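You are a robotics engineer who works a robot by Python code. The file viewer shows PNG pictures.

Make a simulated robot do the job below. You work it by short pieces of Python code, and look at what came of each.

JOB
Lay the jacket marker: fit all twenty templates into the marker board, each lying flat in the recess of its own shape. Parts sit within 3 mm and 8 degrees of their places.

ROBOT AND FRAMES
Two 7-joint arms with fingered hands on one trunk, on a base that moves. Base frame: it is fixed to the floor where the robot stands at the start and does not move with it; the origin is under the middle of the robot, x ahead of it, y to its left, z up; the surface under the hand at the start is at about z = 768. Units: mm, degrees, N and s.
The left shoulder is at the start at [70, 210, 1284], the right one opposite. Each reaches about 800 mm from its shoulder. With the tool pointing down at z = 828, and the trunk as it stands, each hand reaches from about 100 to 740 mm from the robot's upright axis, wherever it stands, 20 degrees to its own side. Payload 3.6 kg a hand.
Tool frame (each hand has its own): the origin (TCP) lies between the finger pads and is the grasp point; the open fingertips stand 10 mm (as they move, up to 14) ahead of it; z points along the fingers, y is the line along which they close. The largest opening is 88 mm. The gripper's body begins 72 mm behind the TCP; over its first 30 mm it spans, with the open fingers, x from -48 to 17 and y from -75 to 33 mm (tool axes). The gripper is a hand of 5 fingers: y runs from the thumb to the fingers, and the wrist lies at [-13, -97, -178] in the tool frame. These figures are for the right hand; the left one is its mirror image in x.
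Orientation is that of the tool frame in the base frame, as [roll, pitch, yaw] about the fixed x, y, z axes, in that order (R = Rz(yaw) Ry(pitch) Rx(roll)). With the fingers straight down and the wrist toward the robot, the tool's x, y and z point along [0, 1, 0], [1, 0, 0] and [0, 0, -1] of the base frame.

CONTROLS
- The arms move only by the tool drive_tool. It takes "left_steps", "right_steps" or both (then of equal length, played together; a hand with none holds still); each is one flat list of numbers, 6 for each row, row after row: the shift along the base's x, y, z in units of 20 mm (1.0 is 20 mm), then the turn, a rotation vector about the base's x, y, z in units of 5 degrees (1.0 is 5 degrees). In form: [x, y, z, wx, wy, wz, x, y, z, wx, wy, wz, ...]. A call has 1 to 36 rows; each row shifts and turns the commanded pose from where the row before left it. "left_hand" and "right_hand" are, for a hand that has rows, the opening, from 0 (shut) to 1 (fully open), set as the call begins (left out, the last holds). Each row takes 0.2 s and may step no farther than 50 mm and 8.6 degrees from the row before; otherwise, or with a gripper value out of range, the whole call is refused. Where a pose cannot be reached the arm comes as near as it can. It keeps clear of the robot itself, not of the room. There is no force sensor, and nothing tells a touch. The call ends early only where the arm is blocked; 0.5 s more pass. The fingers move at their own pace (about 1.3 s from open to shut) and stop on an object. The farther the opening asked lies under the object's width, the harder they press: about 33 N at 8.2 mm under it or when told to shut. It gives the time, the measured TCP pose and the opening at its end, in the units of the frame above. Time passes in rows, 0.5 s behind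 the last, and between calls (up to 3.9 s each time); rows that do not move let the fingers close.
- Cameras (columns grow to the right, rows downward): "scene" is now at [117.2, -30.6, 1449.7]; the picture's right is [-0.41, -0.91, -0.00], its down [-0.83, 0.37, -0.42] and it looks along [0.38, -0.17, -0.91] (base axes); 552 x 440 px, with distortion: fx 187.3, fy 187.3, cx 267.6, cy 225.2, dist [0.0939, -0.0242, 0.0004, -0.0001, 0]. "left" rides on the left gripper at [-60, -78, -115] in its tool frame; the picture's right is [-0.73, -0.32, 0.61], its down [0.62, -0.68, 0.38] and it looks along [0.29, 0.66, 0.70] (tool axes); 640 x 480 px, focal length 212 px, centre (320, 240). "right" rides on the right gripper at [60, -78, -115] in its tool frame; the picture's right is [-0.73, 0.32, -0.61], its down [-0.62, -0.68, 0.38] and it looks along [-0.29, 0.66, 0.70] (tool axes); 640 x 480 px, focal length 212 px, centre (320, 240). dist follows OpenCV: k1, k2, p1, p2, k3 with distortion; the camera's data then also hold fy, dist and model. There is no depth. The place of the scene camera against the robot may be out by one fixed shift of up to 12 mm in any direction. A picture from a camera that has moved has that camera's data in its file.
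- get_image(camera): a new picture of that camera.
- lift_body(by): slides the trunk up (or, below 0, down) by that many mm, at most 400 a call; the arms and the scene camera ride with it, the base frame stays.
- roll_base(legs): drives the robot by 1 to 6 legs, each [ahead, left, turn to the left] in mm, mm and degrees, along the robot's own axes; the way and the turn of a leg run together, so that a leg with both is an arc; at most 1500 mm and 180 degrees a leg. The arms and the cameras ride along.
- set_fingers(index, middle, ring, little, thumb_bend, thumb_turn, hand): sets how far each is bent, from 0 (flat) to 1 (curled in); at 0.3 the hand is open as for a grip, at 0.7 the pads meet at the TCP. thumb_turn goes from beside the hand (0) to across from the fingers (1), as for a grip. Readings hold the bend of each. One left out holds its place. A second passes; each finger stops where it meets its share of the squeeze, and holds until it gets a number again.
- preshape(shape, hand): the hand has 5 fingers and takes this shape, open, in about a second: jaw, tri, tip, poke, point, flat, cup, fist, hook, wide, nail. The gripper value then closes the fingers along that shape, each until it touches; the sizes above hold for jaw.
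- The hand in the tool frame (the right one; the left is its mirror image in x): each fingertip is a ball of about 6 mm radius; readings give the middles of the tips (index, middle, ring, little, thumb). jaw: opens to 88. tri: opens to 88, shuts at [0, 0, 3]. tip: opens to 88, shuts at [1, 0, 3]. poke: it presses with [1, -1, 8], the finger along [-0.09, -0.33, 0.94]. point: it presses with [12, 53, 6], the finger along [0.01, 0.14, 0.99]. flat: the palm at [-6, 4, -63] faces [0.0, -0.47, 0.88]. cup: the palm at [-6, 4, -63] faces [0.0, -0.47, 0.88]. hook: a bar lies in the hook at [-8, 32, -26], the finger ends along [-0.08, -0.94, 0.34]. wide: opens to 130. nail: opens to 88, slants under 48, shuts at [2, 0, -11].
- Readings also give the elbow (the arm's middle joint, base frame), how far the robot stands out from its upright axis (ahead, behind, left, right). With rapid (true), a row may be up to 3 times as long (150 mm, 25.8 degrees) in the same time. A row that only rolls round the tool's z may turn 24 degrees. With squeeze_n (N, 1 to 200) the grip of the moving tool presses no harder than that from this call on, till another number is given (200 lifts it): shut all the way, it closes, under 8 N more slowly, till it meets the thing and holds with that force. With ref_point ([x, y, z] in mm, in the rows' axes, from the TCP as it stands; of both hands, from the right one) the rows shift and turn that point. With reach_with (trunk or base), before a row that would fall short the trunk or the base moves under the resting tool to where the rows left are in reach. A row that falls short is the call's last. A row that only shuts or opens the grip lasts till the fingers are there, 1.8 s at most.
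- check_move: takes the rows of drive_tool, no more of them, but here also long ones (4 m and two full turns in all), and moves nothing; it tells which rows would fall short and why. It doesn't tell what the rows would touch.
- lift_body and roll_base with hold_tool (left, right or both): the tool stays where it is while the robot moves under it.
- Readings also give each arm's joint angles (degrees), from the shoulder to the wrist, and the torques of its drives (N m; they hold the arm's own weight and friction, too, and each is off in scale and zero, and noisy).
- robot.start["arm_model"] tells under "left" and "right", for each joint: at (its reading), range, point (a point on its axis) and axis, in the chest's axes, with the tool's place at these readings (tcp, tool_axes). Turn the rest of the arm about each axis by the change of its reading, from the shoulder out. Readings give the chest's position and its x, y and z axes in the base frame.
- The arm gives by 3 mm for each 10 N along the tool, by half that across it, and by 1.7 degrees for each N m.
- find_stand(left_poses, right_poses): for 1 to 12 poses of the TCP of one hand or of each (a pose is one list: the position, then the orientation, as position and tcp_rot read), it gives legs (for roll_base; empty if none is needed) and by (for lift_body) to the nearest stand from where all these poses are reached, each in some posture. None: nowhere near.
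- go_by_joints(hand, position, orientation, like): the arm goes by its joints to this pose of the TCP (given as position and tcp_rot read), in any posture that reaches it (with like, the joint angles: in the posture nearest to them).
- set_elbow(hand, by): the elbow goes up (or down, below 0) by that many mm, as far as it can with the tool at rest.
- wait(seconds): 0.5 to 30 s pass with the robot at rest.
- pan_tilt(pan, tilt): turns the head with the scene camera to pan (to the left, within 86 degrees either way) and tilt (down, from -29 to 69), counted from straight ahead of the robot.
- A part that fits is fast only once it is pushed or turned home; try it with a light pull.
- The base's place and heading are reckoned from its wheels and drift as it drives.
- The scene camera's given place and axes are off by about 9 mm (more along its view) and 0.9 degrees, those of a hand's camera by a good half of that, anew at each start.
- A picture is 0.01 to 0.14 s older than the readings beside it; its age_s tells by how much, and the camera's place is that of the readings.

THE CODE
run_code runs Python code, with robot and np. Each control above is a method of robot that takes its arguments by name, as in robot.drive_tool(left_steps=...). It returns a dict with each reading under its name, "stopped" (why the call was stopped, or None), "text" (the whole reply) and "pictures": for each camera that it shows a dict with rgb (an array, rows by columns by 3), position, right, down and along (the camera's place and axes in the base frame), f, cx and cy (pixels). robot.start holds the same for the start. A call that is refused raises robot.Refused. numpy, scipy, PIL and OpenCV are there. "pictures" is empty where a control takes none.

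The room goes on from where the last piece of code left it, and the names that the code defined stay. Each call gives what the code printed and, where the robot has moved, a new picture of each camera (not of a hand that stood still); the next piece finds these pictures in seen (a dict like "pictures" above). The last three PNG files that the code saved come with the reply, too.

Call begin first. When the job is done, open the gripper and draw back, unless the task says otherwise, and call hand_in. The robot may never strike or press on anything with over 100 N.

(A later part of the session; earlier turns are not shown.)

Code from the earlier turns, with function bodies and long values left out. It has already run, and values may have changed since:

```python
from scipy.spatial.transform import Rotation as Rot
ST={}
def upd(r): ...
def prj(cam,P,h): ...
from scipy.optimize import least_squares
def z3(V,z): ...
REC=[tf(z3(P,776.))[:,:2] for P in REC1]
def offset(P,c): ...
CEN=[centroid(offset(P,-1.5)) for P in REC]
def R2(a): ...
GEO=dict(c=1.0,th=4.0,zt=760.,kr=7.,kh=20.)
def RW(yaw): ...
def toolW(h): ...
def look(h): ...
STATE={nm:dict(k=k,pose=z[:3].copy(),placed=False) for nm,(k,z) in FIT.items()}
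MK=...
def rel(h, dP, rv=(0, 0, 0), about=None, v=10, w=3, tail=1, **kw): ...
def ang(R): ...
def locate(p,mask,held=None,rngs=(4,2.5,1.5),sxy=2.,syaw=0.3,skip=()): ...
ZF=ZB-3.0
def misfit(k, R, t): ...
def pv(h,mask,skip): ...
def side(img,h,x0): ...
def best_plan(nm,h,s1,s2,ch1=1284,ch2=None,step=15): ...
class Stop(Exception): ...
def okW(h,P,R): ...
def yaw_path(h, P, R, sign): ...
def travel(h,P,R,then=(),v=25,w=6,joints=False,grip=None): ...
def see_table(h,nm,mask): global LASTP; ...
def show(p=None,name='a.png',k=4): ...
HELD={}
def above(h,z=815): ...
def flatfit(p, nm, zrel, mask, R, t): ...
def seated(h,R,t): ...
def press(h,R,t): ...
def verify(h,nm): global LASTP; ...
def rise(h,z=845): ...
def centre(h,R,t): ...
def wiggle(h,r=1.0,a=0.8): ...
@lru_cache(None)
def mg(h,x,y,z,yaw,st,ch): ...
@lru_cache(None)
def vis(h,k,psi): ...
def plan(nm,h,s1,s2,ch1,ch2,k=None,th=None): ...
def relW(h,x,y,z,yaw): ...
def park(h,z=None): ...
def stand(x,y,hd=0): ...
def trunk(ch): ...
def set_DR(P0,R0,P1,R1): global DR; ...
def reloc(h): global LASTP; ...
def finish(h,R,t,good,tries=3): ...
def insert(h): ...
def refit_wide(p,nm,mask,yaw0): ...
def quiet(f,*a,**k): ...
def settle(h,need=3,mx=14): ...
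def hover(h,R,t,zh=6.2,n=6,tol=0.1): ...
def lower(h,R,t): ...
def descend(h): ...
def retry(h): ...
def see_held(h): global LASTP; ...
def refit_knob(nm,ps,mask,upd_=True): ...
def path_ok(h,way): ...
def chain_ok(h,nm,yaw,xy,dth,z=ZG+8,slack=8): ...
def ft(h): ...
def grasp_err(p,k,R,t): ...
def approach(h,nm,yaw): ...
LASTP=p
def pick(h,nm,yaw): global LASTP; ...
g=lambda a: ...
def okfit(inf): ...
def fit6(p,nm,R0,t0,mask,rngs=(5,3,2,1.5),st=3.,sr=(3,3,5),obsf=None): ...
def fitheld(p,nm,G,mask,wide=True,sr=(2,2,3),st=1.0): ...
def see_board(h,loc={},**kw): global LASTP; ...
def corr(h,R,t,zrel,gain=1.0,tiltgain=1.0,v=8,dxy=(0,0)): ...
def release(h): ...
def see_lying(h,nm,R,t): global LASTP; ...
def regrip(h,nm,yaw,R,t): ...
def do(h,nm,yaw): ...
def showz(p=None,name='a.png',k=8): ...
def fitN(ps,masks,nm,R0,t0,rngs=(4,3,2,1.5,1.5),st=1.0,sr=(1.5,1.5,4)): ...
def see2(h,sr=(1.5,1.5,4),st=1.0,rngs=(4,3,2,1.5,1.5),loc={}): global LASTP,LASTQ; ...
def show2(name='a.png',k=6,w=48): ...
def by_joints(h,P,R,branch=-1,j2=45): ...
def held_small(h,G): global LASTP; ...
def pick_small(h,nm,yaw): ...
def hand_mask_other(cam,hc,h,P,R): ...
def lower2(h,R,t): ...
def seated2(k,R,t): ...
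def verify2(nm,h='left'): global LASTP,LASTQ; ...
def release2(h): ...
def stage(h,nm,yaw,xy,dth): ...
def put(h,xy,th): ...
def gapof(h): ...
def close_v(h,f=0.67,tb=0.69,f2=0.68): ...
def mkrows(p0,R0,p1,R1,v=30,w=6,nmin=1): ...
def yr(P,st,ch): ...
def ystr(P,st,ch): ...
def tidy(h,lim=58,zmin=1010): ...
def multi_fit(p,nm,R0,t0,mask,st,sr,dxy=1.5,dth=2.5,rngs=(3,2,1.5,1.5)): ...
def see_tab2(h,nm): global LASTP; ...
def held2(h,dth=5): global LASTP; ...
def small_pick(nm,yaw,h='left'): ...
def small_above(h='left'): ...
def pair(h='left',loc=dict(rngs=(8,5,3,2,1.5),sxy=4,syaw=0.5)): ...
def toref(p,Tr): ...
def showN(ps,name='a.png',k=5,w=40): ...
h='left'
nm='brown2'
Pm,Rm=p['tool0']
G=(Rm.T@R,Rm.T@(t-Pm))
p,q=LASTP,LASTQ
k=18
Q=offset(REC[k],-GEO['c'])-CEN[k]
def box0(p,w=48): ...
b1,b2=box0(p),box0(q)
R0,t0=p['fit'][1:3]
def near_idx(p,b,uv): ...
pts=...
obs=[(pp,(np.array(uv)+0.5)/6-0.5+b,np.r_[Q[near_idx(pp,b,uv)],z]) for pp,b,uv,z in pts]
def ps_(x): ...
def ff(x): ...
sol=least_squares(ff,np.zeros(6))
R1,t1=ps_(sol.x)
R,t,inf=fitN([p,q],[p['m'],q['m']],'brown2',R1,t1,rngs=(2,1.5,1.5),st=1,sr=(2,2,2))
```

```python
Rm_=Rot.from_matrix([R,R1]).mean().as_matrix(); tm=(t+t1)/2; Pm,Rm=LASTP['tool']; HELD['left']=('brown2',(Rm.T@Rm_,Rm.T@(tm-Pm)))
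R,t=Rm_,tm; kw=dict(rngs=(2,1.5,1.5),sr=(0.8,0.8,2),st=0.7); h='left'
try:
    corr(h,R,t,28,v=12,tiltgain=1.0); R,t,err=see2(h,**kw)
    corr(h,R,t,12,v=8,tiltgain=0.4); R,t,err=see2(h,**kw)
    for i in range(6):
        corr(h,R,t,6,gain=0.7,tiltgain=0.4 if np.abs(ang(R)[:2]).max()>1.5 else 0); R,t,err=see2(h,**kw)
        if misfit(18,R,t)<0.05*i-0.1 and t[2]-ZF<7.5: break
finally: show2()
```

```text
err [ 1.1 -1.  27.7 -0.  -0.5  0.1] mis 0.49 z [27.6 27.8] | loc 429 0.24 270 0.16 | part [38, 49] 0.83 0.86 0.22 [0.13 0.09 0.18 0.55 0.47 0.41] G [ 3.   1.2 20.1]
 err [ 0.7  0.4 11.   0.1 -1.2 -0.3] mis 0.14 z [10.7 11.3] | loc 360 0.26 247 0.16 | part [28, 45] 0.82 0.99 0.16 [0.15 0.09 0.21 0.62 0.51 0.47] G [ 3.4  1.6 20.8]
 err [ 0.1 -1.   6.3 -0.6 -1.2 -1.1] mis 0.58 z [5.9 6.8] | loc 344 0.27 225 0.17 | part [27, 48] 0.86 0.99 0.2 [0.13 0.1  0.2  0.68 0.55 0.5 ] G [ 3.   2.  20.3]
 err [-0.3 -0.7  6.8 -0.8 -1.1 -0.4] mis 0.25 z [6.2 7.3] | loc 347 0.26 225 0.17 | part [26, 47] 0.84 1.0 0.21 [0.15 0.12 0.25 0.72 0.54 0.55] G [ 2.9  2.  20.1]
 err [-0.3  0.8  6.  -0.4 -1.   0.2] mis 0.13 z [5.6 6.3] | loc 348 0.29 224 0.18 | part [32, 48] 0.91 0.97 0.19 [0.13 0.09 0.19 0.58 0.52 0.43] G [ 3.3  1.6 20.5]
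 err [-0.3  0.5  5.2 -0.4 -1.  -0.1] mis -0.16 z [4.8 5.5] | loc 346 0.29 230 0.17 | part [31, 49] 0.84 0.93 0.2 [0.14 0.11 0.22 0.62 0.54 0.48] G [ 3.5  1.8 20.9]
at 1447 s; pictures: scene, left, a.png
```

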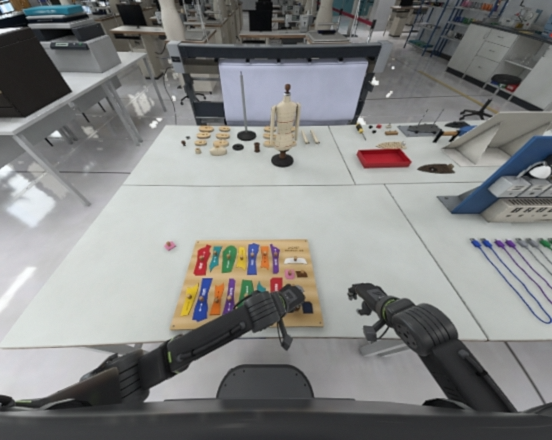

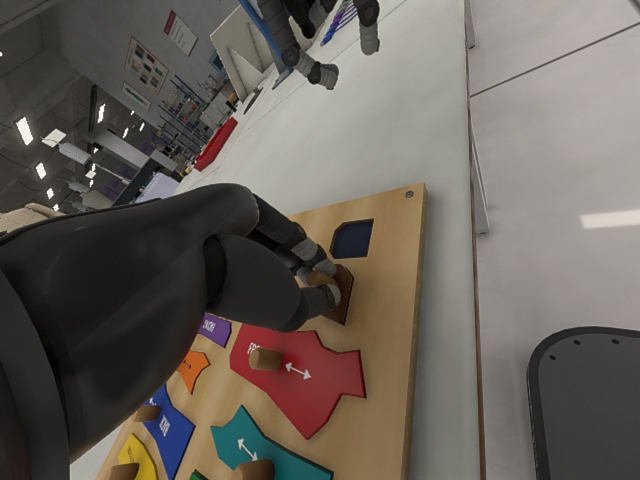

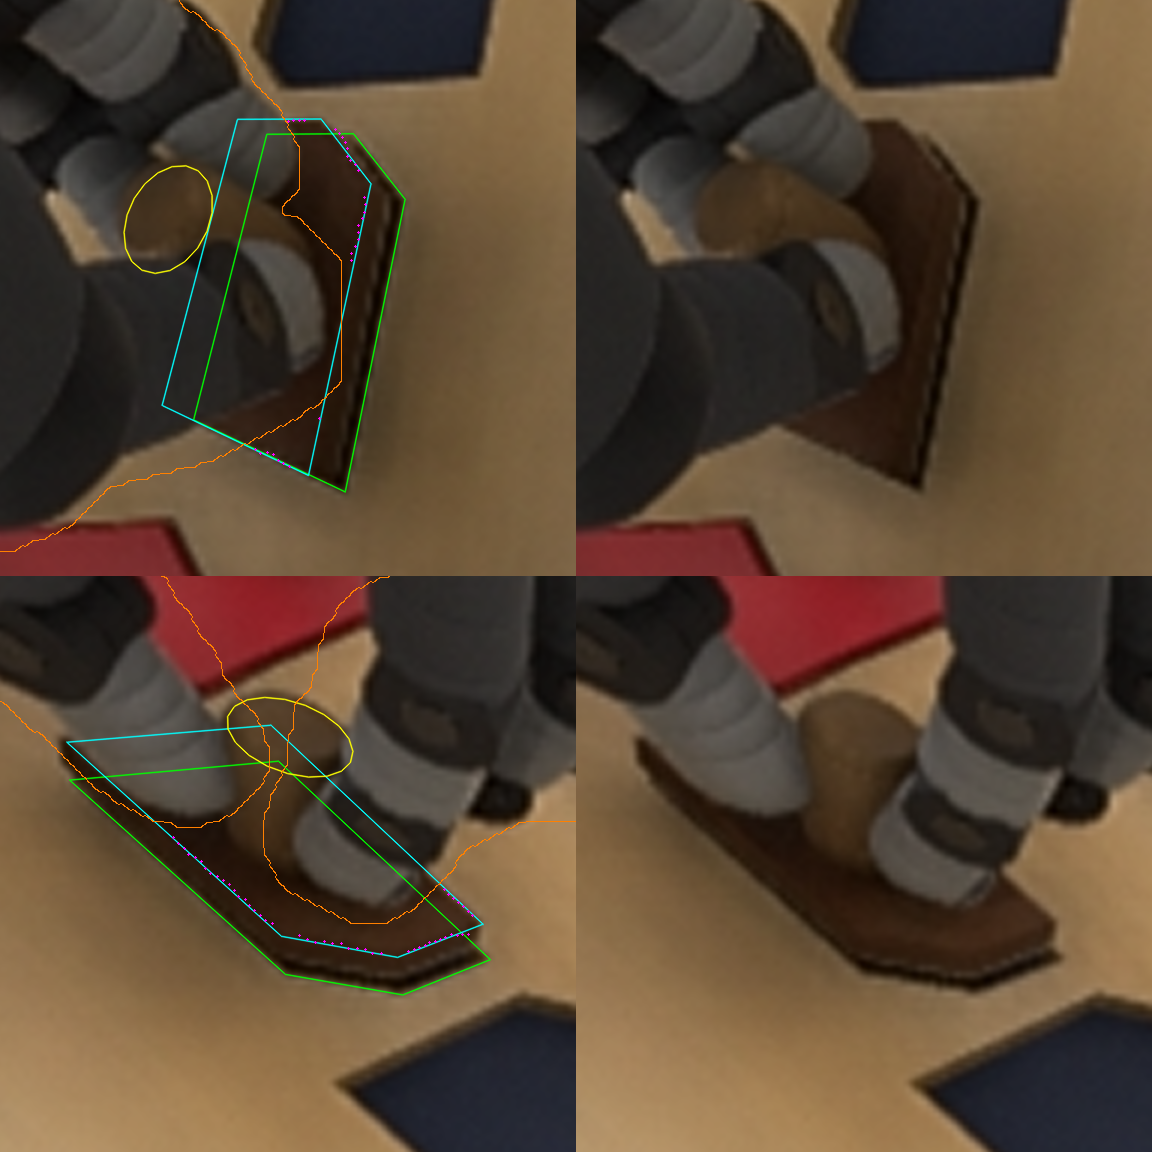

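```python
z0=LASTP['tool'][0][2]; rel(h,[0,0,-6.7],v=2.2,tail=1)
PW,QM=0.5,0.3
try: R,t,err=see2(h,rngs=(2,1.5,1.5),sr=(1,1,2),st=0.7)
finally: show2(); print(z0-ZF,LASTP['tool'][0][2]-ZF)
```

```text
err [-0.7  0.6  0.2 -0.9 -0.4 -0.6] mis 0.16 z [-0.2  0.6] | loc 330 0.25 246 0.13 | part [41, 44] 0.84 0.85 0.23 [0.16 0.13 0.23 0.69 0.62 0.58] G [ 3.3  0.9 20.6]
25.85987418576542 20.718028607014276
at 1449 s; pictures: scene, left, a.png
```

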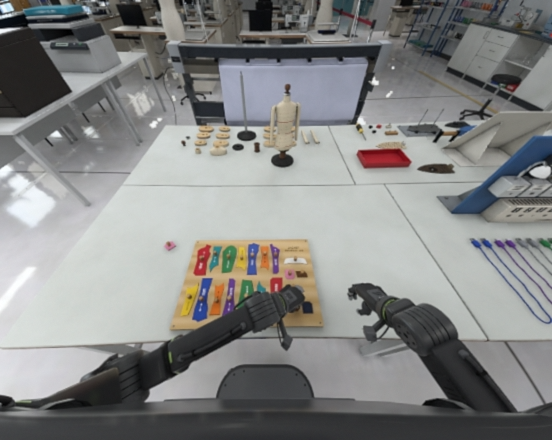

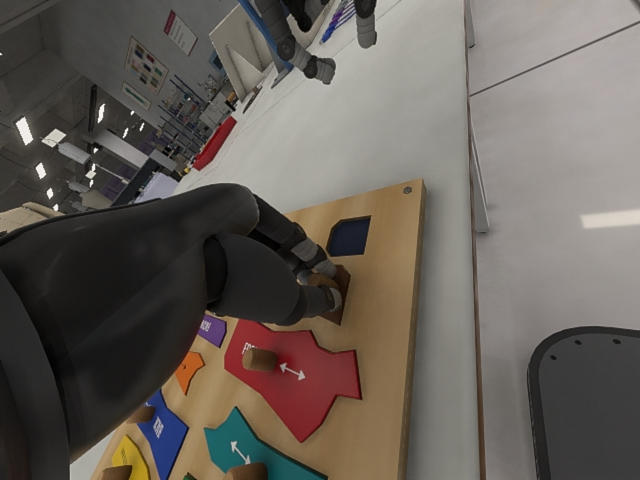

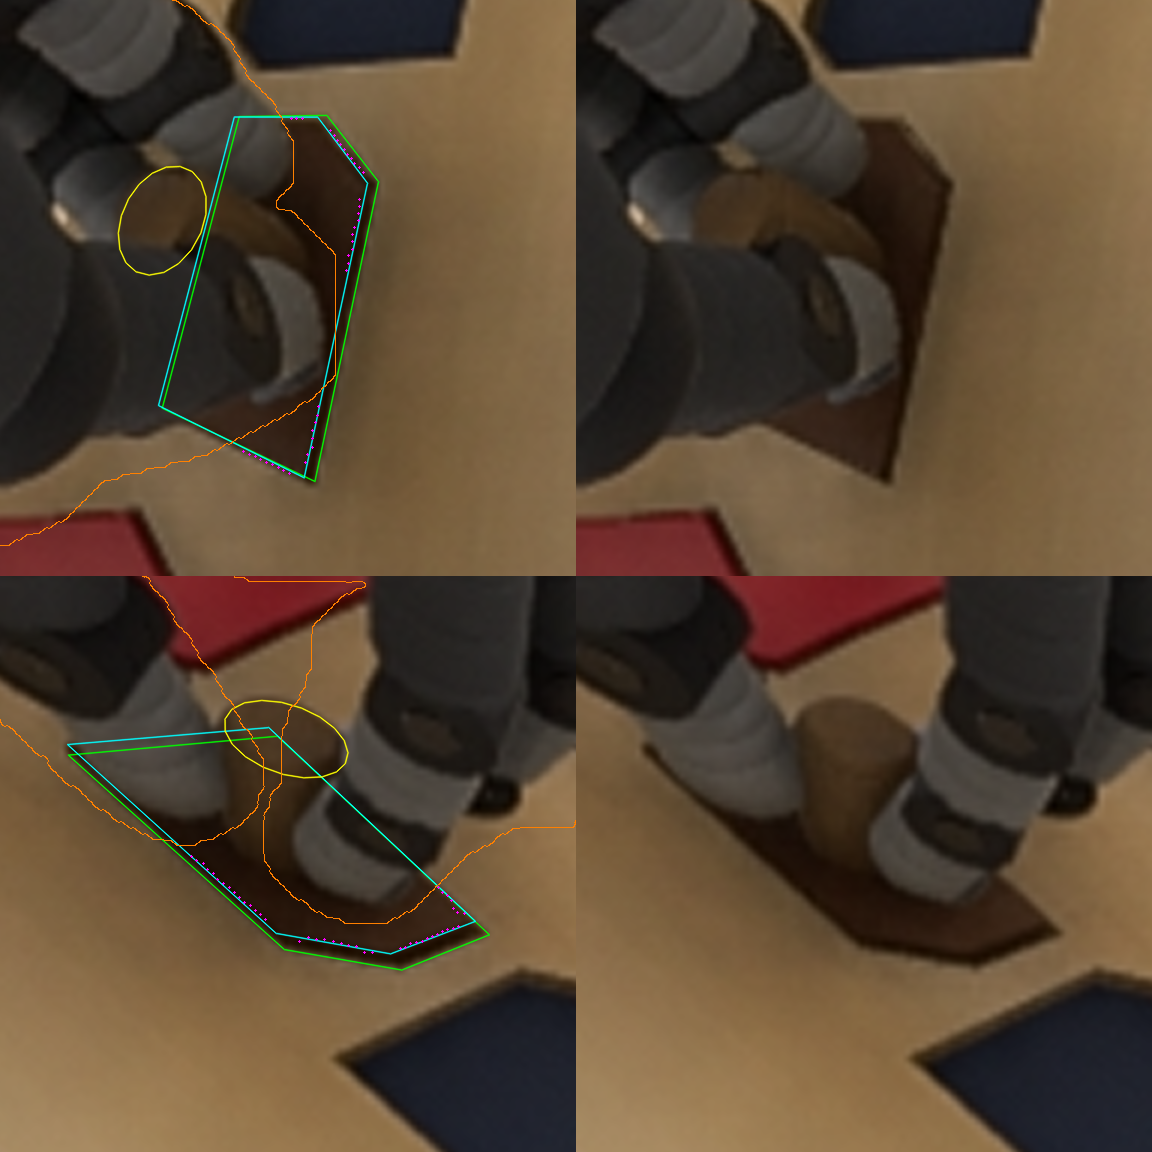

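```python
PW,QM=2.0,0.4
release2('left'); show2(); rise('left')
```

```text
released brown2 [-0.81  1.02 -0.19 -0.34  3.75 -0.18] mis 0.3 [81, 91] 0.95 0.14 | loc 399 0.27 313 0.18
at 1454 s; pictures: scene, left, a.png
```

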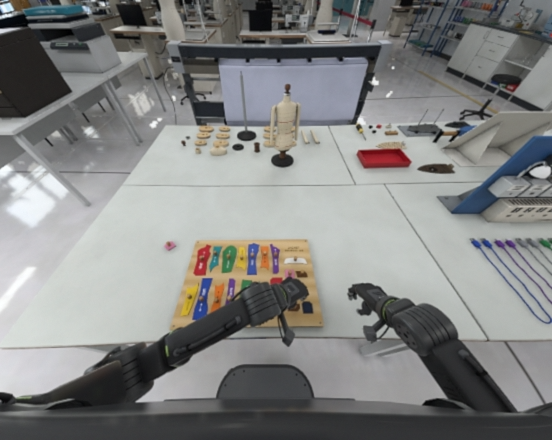

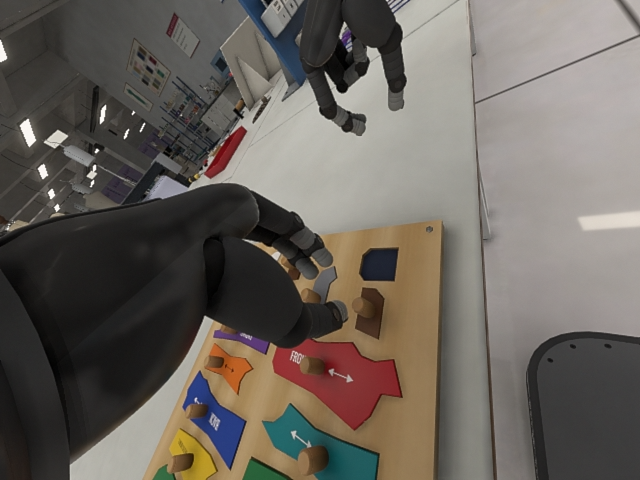

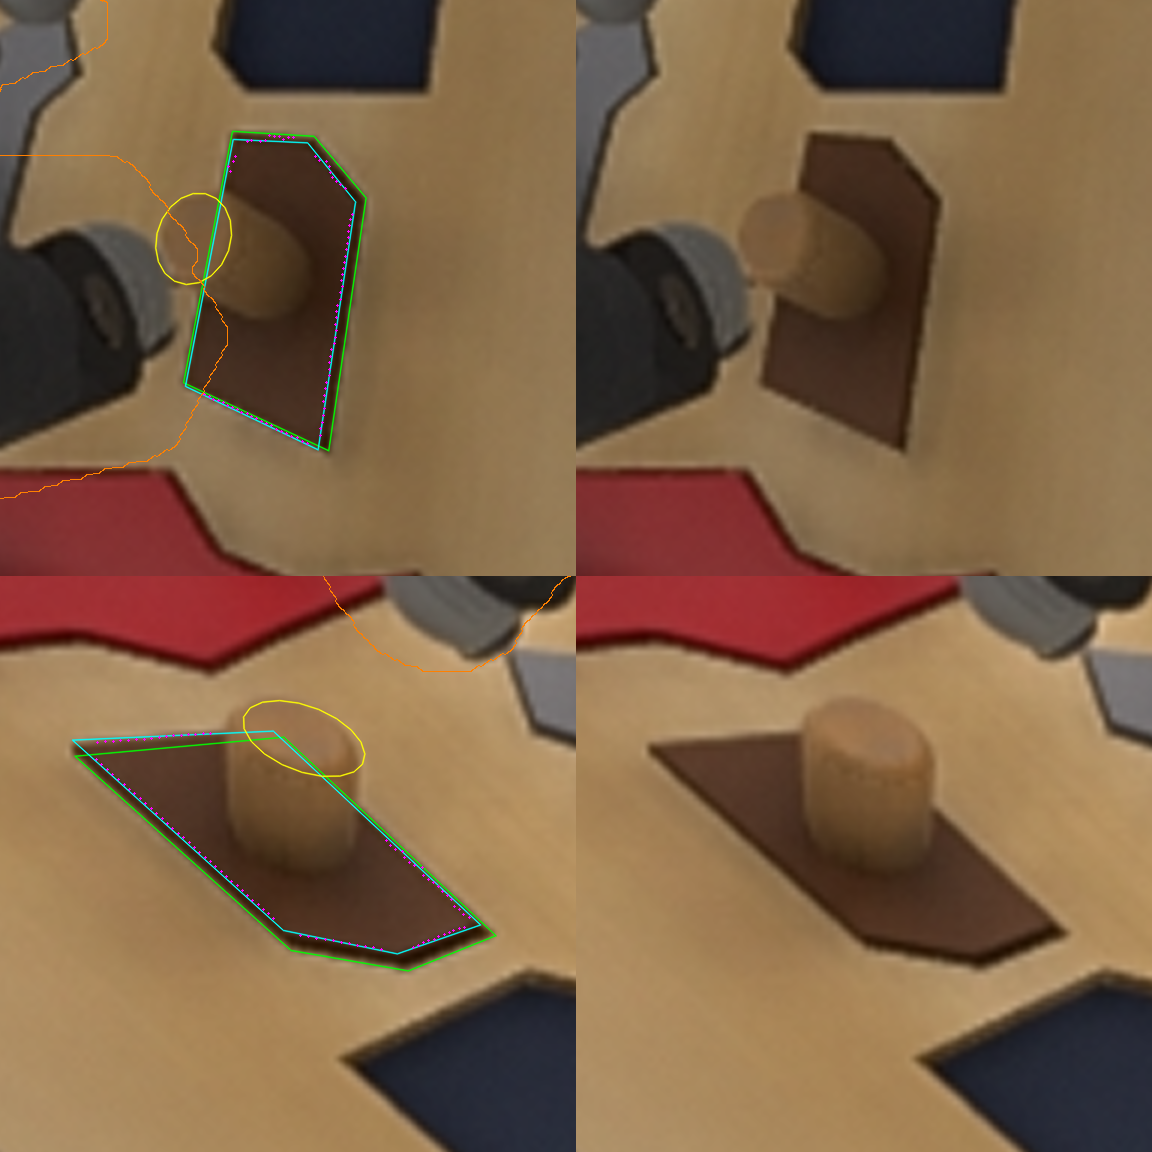

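```python
travel('right',[240,-660,845],RW(8),v=20,w=6)
travel('left',[450,-80,870],RW(-35),v=30,w=8); tidy('left')
small_pick('pinkF',-8); showz(name='b.png',k=6)
PW,QM=0.1,0.3
try:
    R,t,err=small_above(); R,t,err=see2('left',sr=(4,4,4),st=2)
finally: show2(w=56,k=5)
print(ST['left_joint angles'])
```

```text
posture [29.1, 53.0, -38.6, 95.6, 64.5, -53.3, -10.6] 1066
 table pinkF [491.2  38.6 760.1] 45.6 82 1.0 0.08
 grasp err [-0.4  0.   1.2] 1.0 0.06
 fingers [[-6.3, 6.4, 3.1], [9.4, 10.9, 3.3], [1.4, -9.1, 4.3]] [0.69, 0.65, 0.95, 0.96, 0.7, 1.0] gap 18.6 -> 17.8
 held [ 0.2  0.1 34.9] G [ 1.6 -0.6 18.1] [ 2.4  2.1 18. ] 53 1.0 0.13 [[-4.9, 7.8, 2.7], [9.3, 12.1, 5.1], [1.7, -8.4, 3.4]]
[28.2, 51.1, -33.4, 77.7, 55.0, -47.2, 2.6]
 err [-0.2 -1.3 46.   0.4  4.4  0.2] mis 0.74 z [44.5 47.6] | loc 449 0.21 153 0.13 | part [67, 77] 0.95 0.99 0.21 [0.08 0.07 0.12 0.32 0.4  0.26] G [ 2.4  2.2 19.4]
 err [-0.3 -1.3 45.9  0.2  5.1  0.4] mis 0.78 z [44.1 47.6] | loc 451 0.22 154 0.12 | part [67, 78] 0.95 0.98 0.22 [0.08 0.07 0.12 0.34 0.39 0.25] G [ 2.4  2.2 19.5]
[17.9, 4.3, -69.0, 107.7, 0.5, -77.1, 30.3]
at 1481 s; pictures: scene, right, left, b.png, a.png
```

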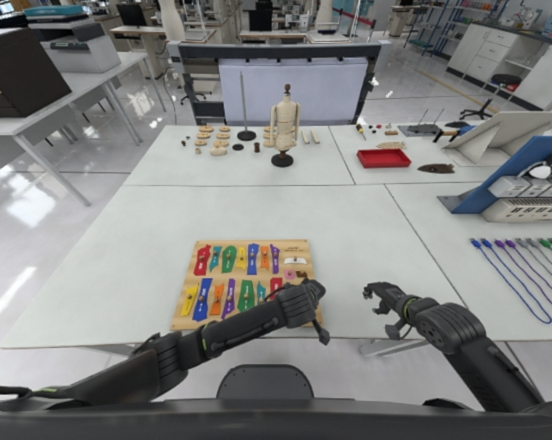

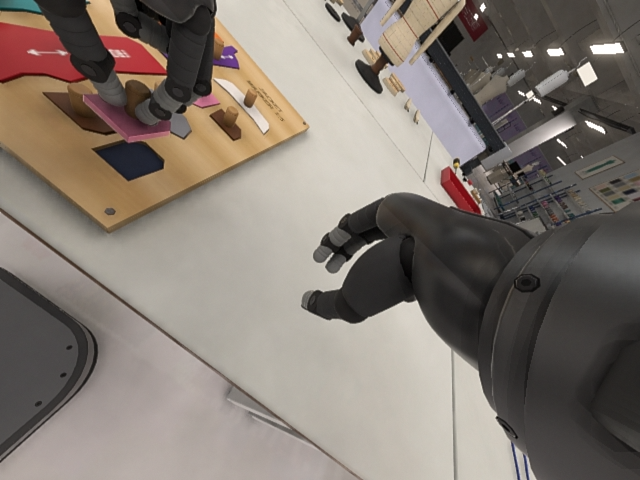

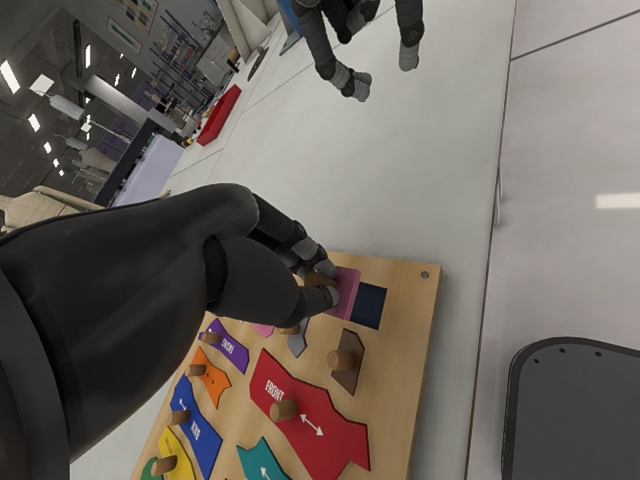

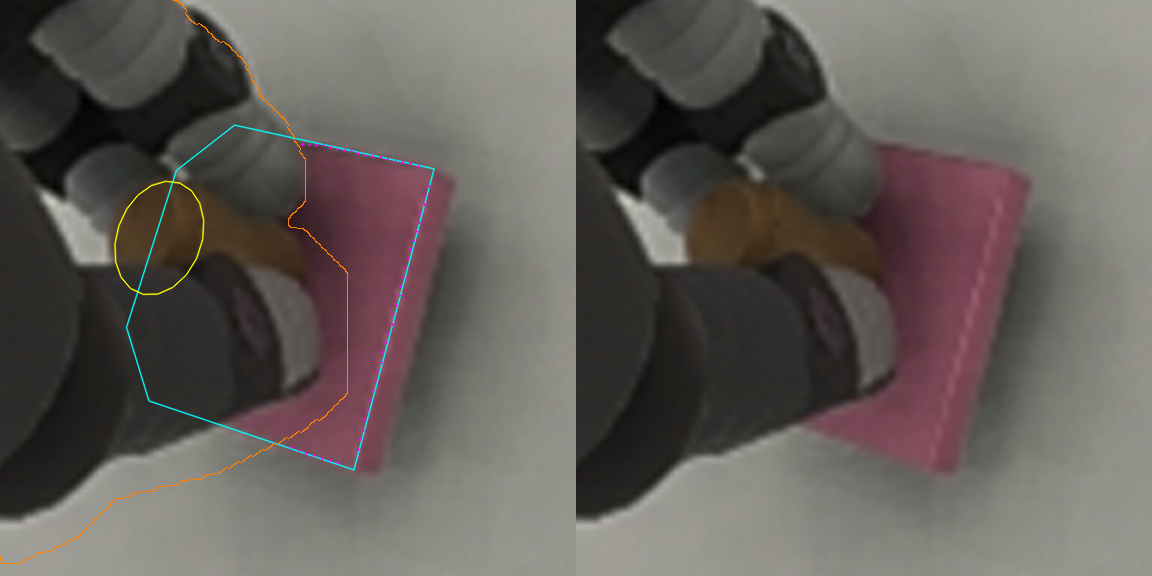

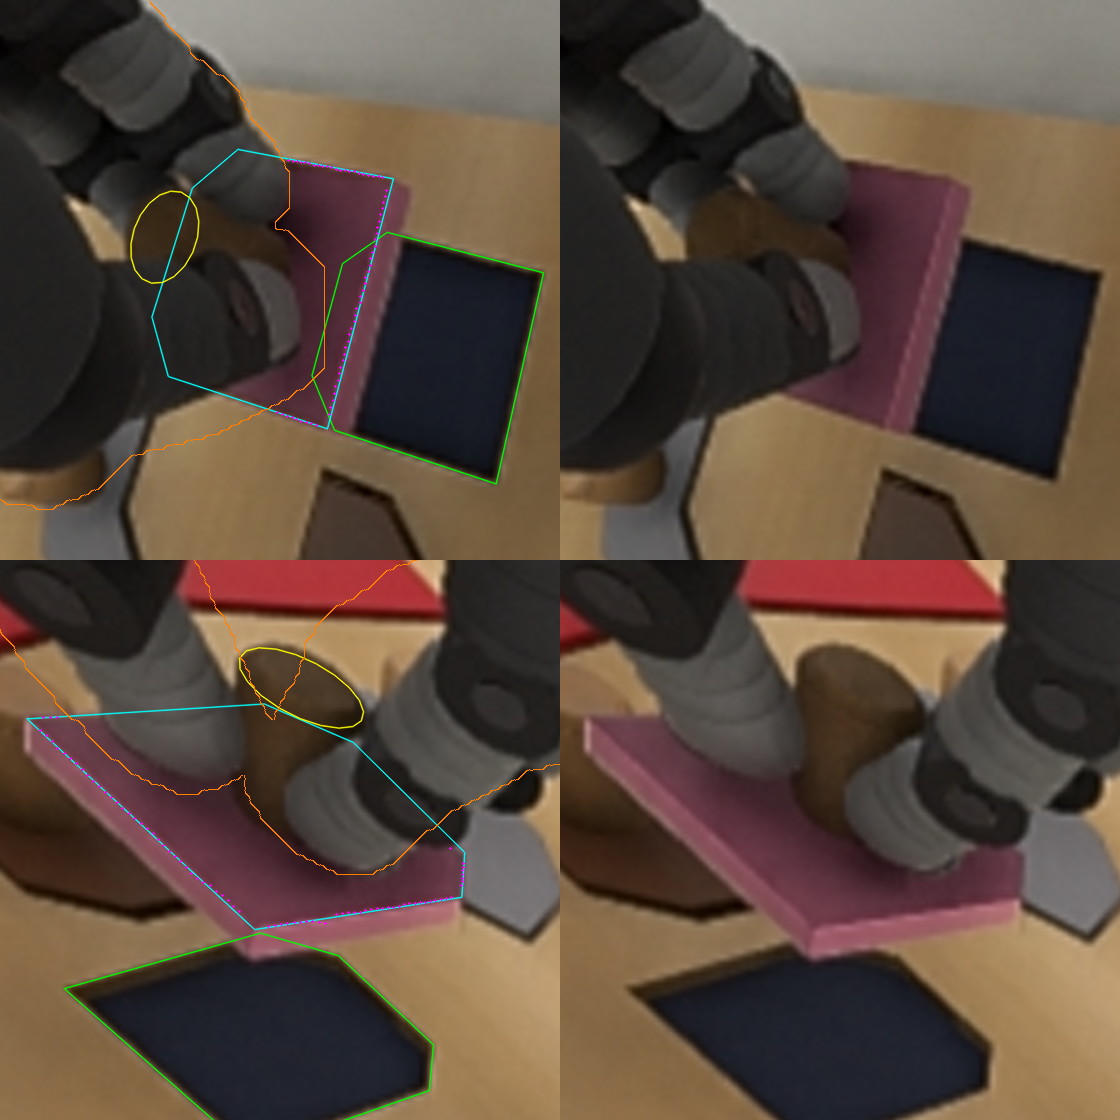

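```python
try:
    corr('left',R,t,34,v=12,tiltgain=0.9); R,t,err=see2('left')
    R,t,good=lower2('left',R,t); print(good)
finally: show2(w=56,k=5)
```

```text
err [-0.6  0.9 34.7  0.9  0.4 -0.1] mis 0.39 z [34.3 35. ] | loc 410 0.24 147 0.14 | part [66, 76] 0.94 0.97 0.17 [0.09 0.07 0.13 0.38 0.39 0.25] G [ 2.4  2.  19.2]
 err [ 1.6  0.  11.6 -0.3 -0.3 -0.8] mis 1.09 z [11.4 11.7] | loc 356 0.23 93 0.1 | part [67, 75] 0.96 0.97 0.12 [0.09 0.07 0.15 0.44 0.53 0.27] G [ 2.4  2.3 19.4]
 err [ 0.9 -0.9  6.6 -2.1 -1.1 -0.5] mis 0.7 z [5.7 7.5] | loc 340 0.23 68 0.08 | part [66, 72] 0.96 0.96 0.25 [0.11 0.08 0.17 0.51 0.62 0.34] G [ 2.8  2.9 19.8]
 err [-0.4  0.6  5.4 -0.7 -0.6 -0.2] mis 0.0 z [5.  5.7] | loc 341 0.24 72 0.11 | part [67, 64] 0.94 1.0 0.13 [0.1  0.08 0.16 0.5  0.58 0.32] G [ 2.8  2.8 20. ]
 err [-0.6 -0.4 -2.1 -1.1  3.7 -0.3] mis 0.04 z [-3.5 -0.6] | loc 327 0.21 75 0.09 | part [67, 66] 0.93 0.95 0.27 [0.12 0.08 0.21 0.51 0.7  0.33] G [ 2.2  2.7 21. ]
True
at 1486 s; pictures: scene, left, a.png
```

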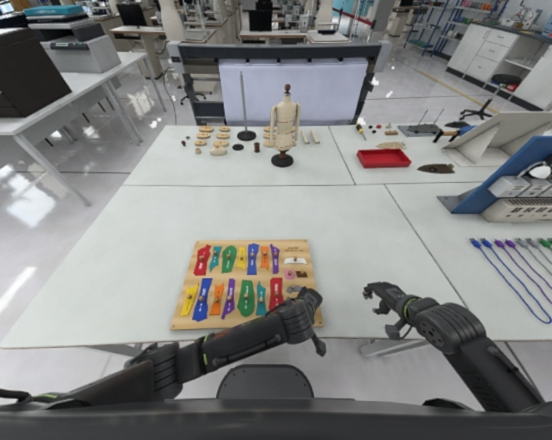

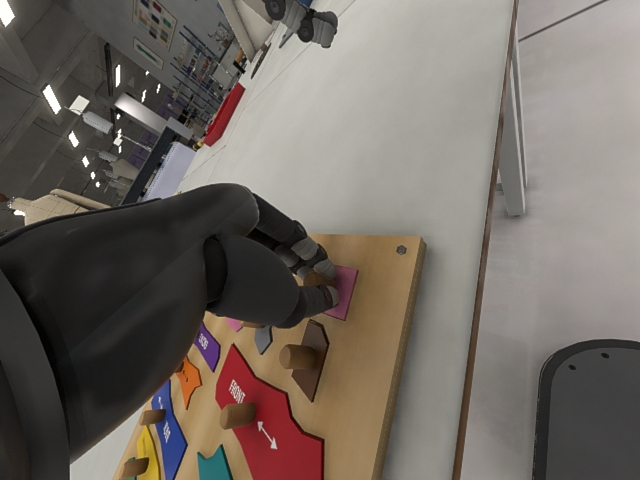

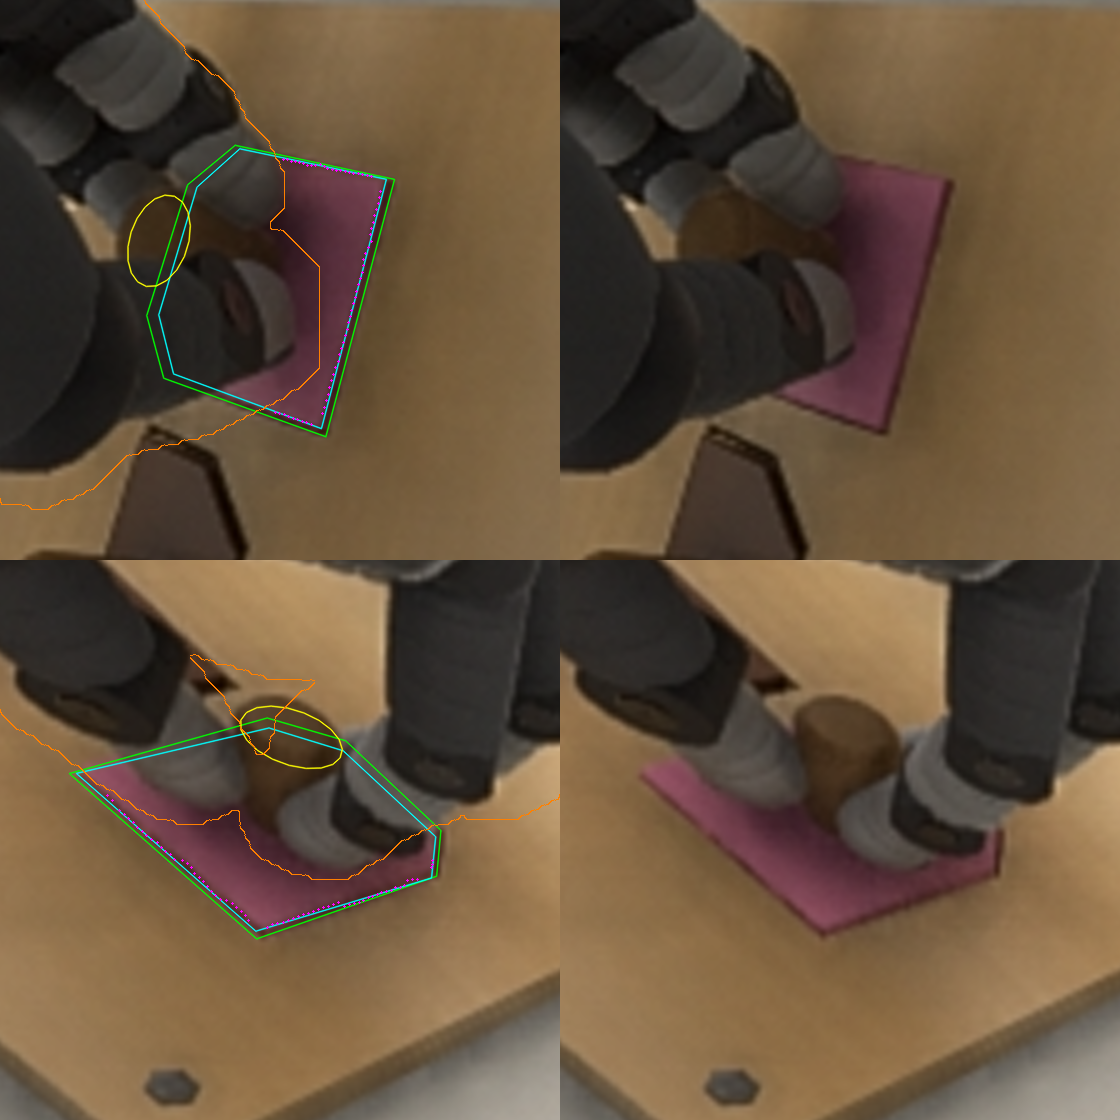

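```python
PW,QM=2.0,0.4
print(LASTP['tool'][0][2]-ZF); release2('left'); show2(w=56,k=5); rise('left',870)
```

```text
18.61422842597119
 released pinkF [-0.48  0.73 -0.19  0.6  -0.11  0.51] mis 0.24 [99, 114] 1.0 0.1 | loc 359 0.19 140 0.14
at 1492 s; pictures: scene, left, a.png
```

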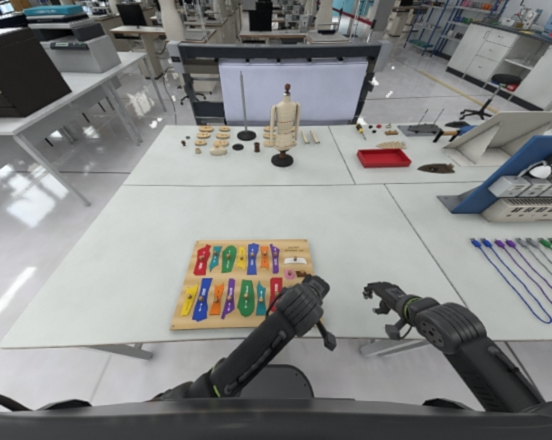

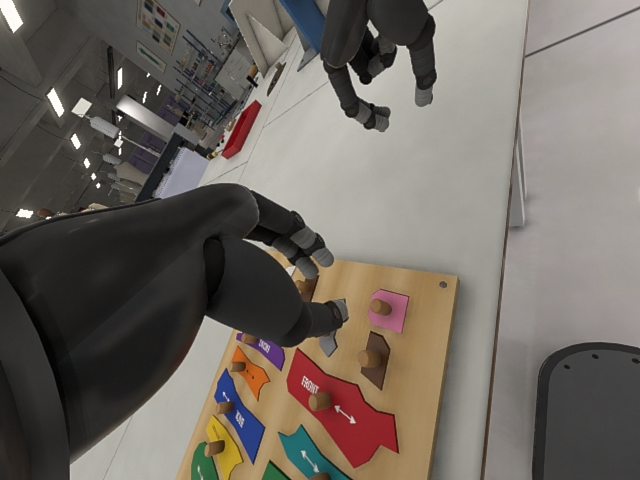

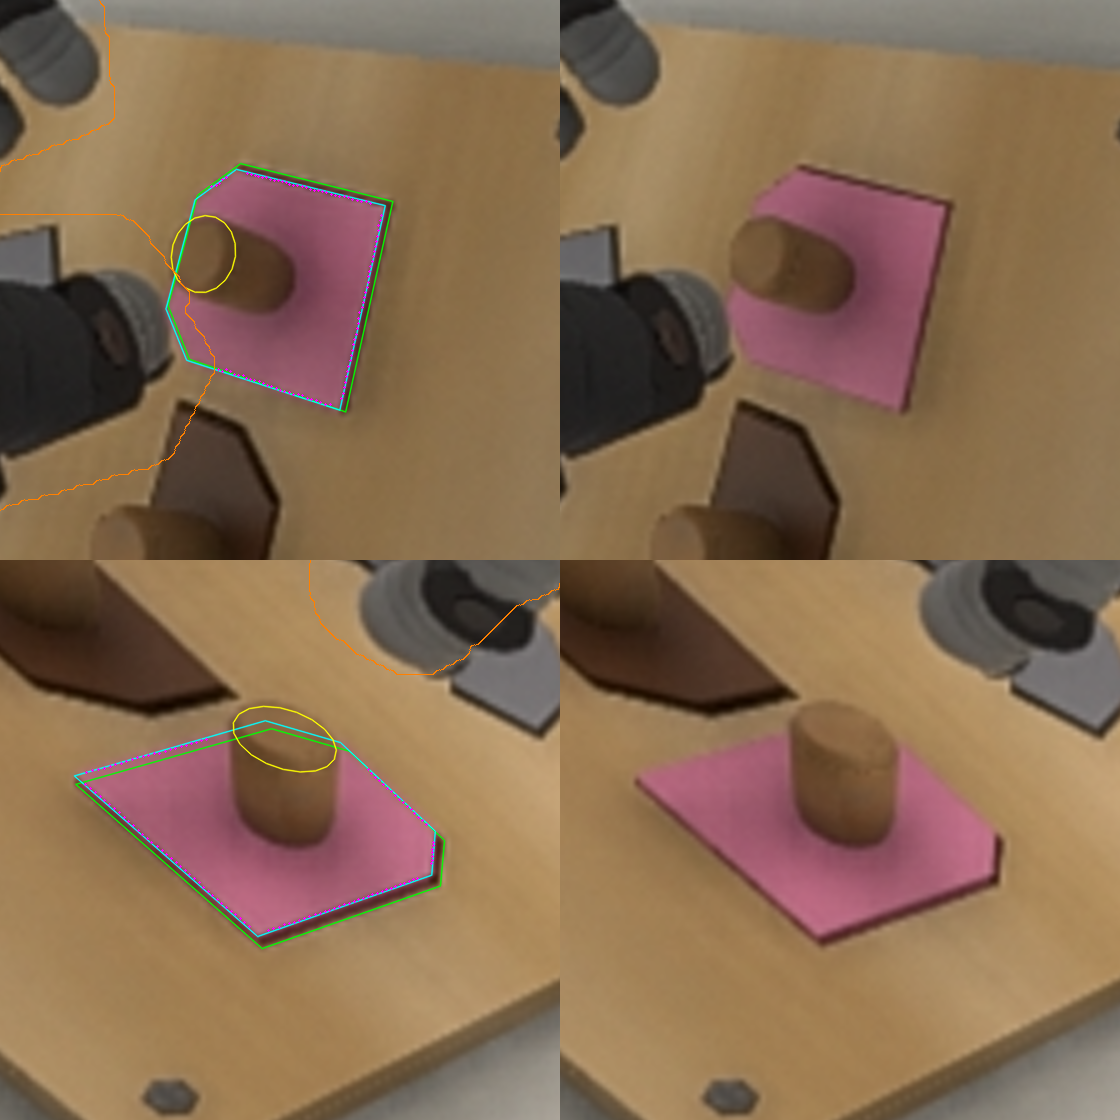

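```python
print(ST['left_joint angles'],ST['left_elbow'])
FV=[]
def view(h,P,yaw):
    try: travel(h,P,RW(yaw),v=25,w=7)
    except Stop as e: print('skip',h,P,yaw,str(e)[:90]); return
    upd(robot.wait(seconds=0.5))
    p=look(h); p['m']=MK[h,'open']; li=locate(p,p['m'],rngs=(6,4,2.5,1.5),sxy=3,syaw=0.4); print(h,P,yaw,li['n'],li['fr'],li['e'],li.get('d'),ST[h+'_joint angles'][1],round(ST[h+'_elbow'][2]))
    if li['n']>150 and li['fr']>0.85: FV.append(p)
travel('right',[330,-760,900],RW(0),v=25,w=7)
for P,y in[([300,-470,850],-60),([420,-500,850],-45),([330,-520,850],-100),([260,-400,850],-110),([400,-380,850],-110),([440,-340,850],-40),([310,-300,850],-50),([260,-260,850],-115),([400,-240,850],-115),([440,-200,850],-30),([320,-150,850],-50),([280,-130,850],-120),([420,-110,850],-110),([470,-60,850],-10),([330,-50,850],-10)]:
    view('left',P,y)
park('left')
```

```text
[0.4, -6.3, -56.0, 113.9, -14.1, -80.6, 8.7] [-56.5, -190.1, 926.2]
left [300, -470, 850] -60 410 0.92 0.24 [-0.9 -0.1 -0.2] 4.6 947
left [420, -500, 850] -45 265 0.92 0.19 [ 0.2  1.2 -0.7] -2.0 1006
left [330, -520, 850] -100 262 0.98 0.24 [-0.4  0.4  0.3] -1.0 1024
left [260, -400, 850] -110 406 0.92 0.3 [-0.8 -0.1 -0.5] 23.5 1016
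left [400, -380, 850] -110 679 0.96 0.27 [-0.6  0.7 -0.4] 15.2 1062
left [440, -340, 850] -40 575 0.92 0.28 [-0.7  0.6 -0.9] 24.7 1026
left [310, -300, 850] -50 771 0.92 0.26 [-0.6  0.8  0.2] 42.1 1028
left [260, -260, 850] -115 537 0.94 0.24 [-0.9  0.2 -0. ] 48.0 1082
left [400, -240, 850] -115 823 0.96 0.21 [-0.3  0.9 -0.3] 34.6 1094
left [440, -200, 850] -30 665 0.99 0.18 [-0.4  0.2  0.6] 47.9 1083
left [320, -150, 850] -50 1019 0.96 0.21 [-0.4  1.1  0.6] 69.0 1134
left [280, -130, 850] -120 473 1.0 0.19 [-0.4  0.4 -0.3] 62.9 1133
left [420, -110, 850] -110 600 1.0 0.15 [ 0.1  0.7 -0.1] 45.8 1124
left [470, -60, 850] -10 345 0.99 0.21 [-0.8  0.2  0.2] 59.9 1141
left [330, -50, 850] -10 747 0.99 0.19 [ 0.   0.9 -0.7] 79.4 1172
at 1538 s; pictures: scene, right, left
```

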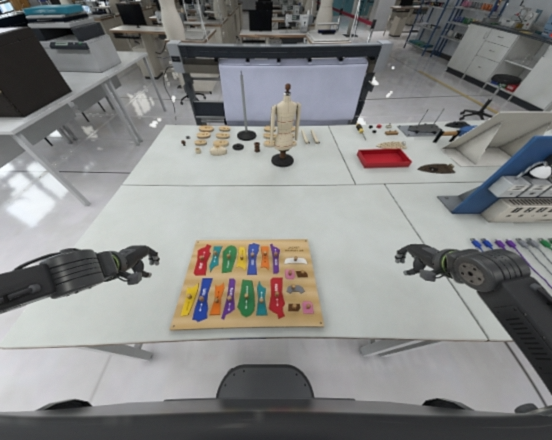

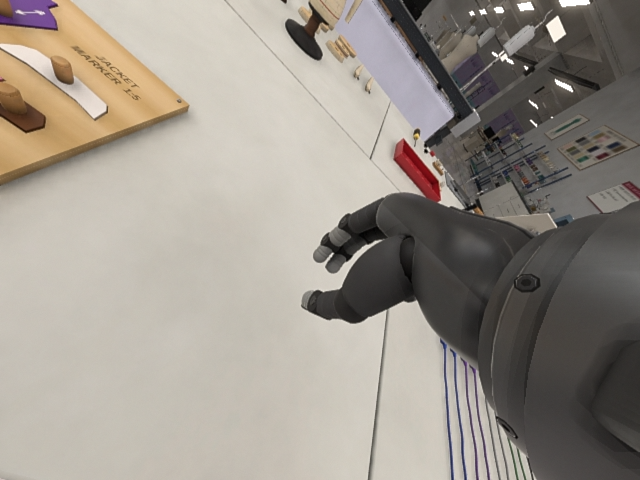

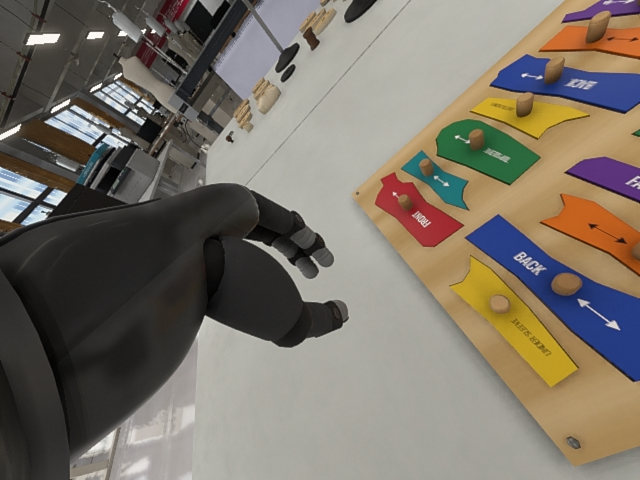

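```python
travel('left',[380,170,910],RW(0),v=25,w=7)
for P,y in[([300,-600,850],20),([420,-580,850],45),([300,-520,850],90),([270,-450,850],125),([420,-460,850],110),([440,-400,850],50),([320,-370,850],55),([270,-300,850],125),([420,-290,850],110),([440,-220,850],60),([310,-210,850],70),([280,-150,850],120),([400,-130,850],100)]:
    view('right',P,y)
travel('right',[380,-660,930],RW(15),v=25,w=7); print(len(FV))
```

```text
right [300, -600, 850] 20 684 0.98 0.21 [-0.5  0.6 -0. ] 45.1 1013
right [420, -580, 850] 45 676 0.97 0.3 [-0.2 -0.  -0.6] 42.7 1014
right [300, -520, 850] 90 240 0.98 0.3 [-0.9  0.3 -0.3] 50.4 1036
right [270, -450, 850] 125 503 0.98 0.22 [-0.3  0.5  0.2] 43.6 1055
right [420, -460, 850] 110 550 0.98 0.21 [-0.1  0.5 -0.2] 32.5 1084
right [440, -400, 850] 50 1081 0.96 0.25 [-0.2  0.  -0.6] 34.4 1070
right [320, -370, 850] 55 1028 0.97 0.29 [-1.  -0.1  0.1] 39.2 1050
right [270, -300, 850] 125 678 0.93 0.24 [-0.6  0.1 -0.1] 22.1 1078
right [420, -290, 850] 110 968 0.91 0.28 [-0.4  0.2 -0.1] 9.9 1091
right [440, -220, 850] 60 713 0.97 0.24 [0.4 1.  0.1] 5.4 1096
right [310, -210, 850] 70 733 0.94 0.22 [-0.5  0.7  0.1] 11.6 1069
right [280, -150, 850] 120 542 0.89 0.32 [-0.7  0.5  0.1] -5.0 1087
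right [400, -130, 850] 100 624 0.93 0.29 [-0.1  1.3  0.2] -16.0 1105
28
at 1582 s; pictures: scene, right, left
```

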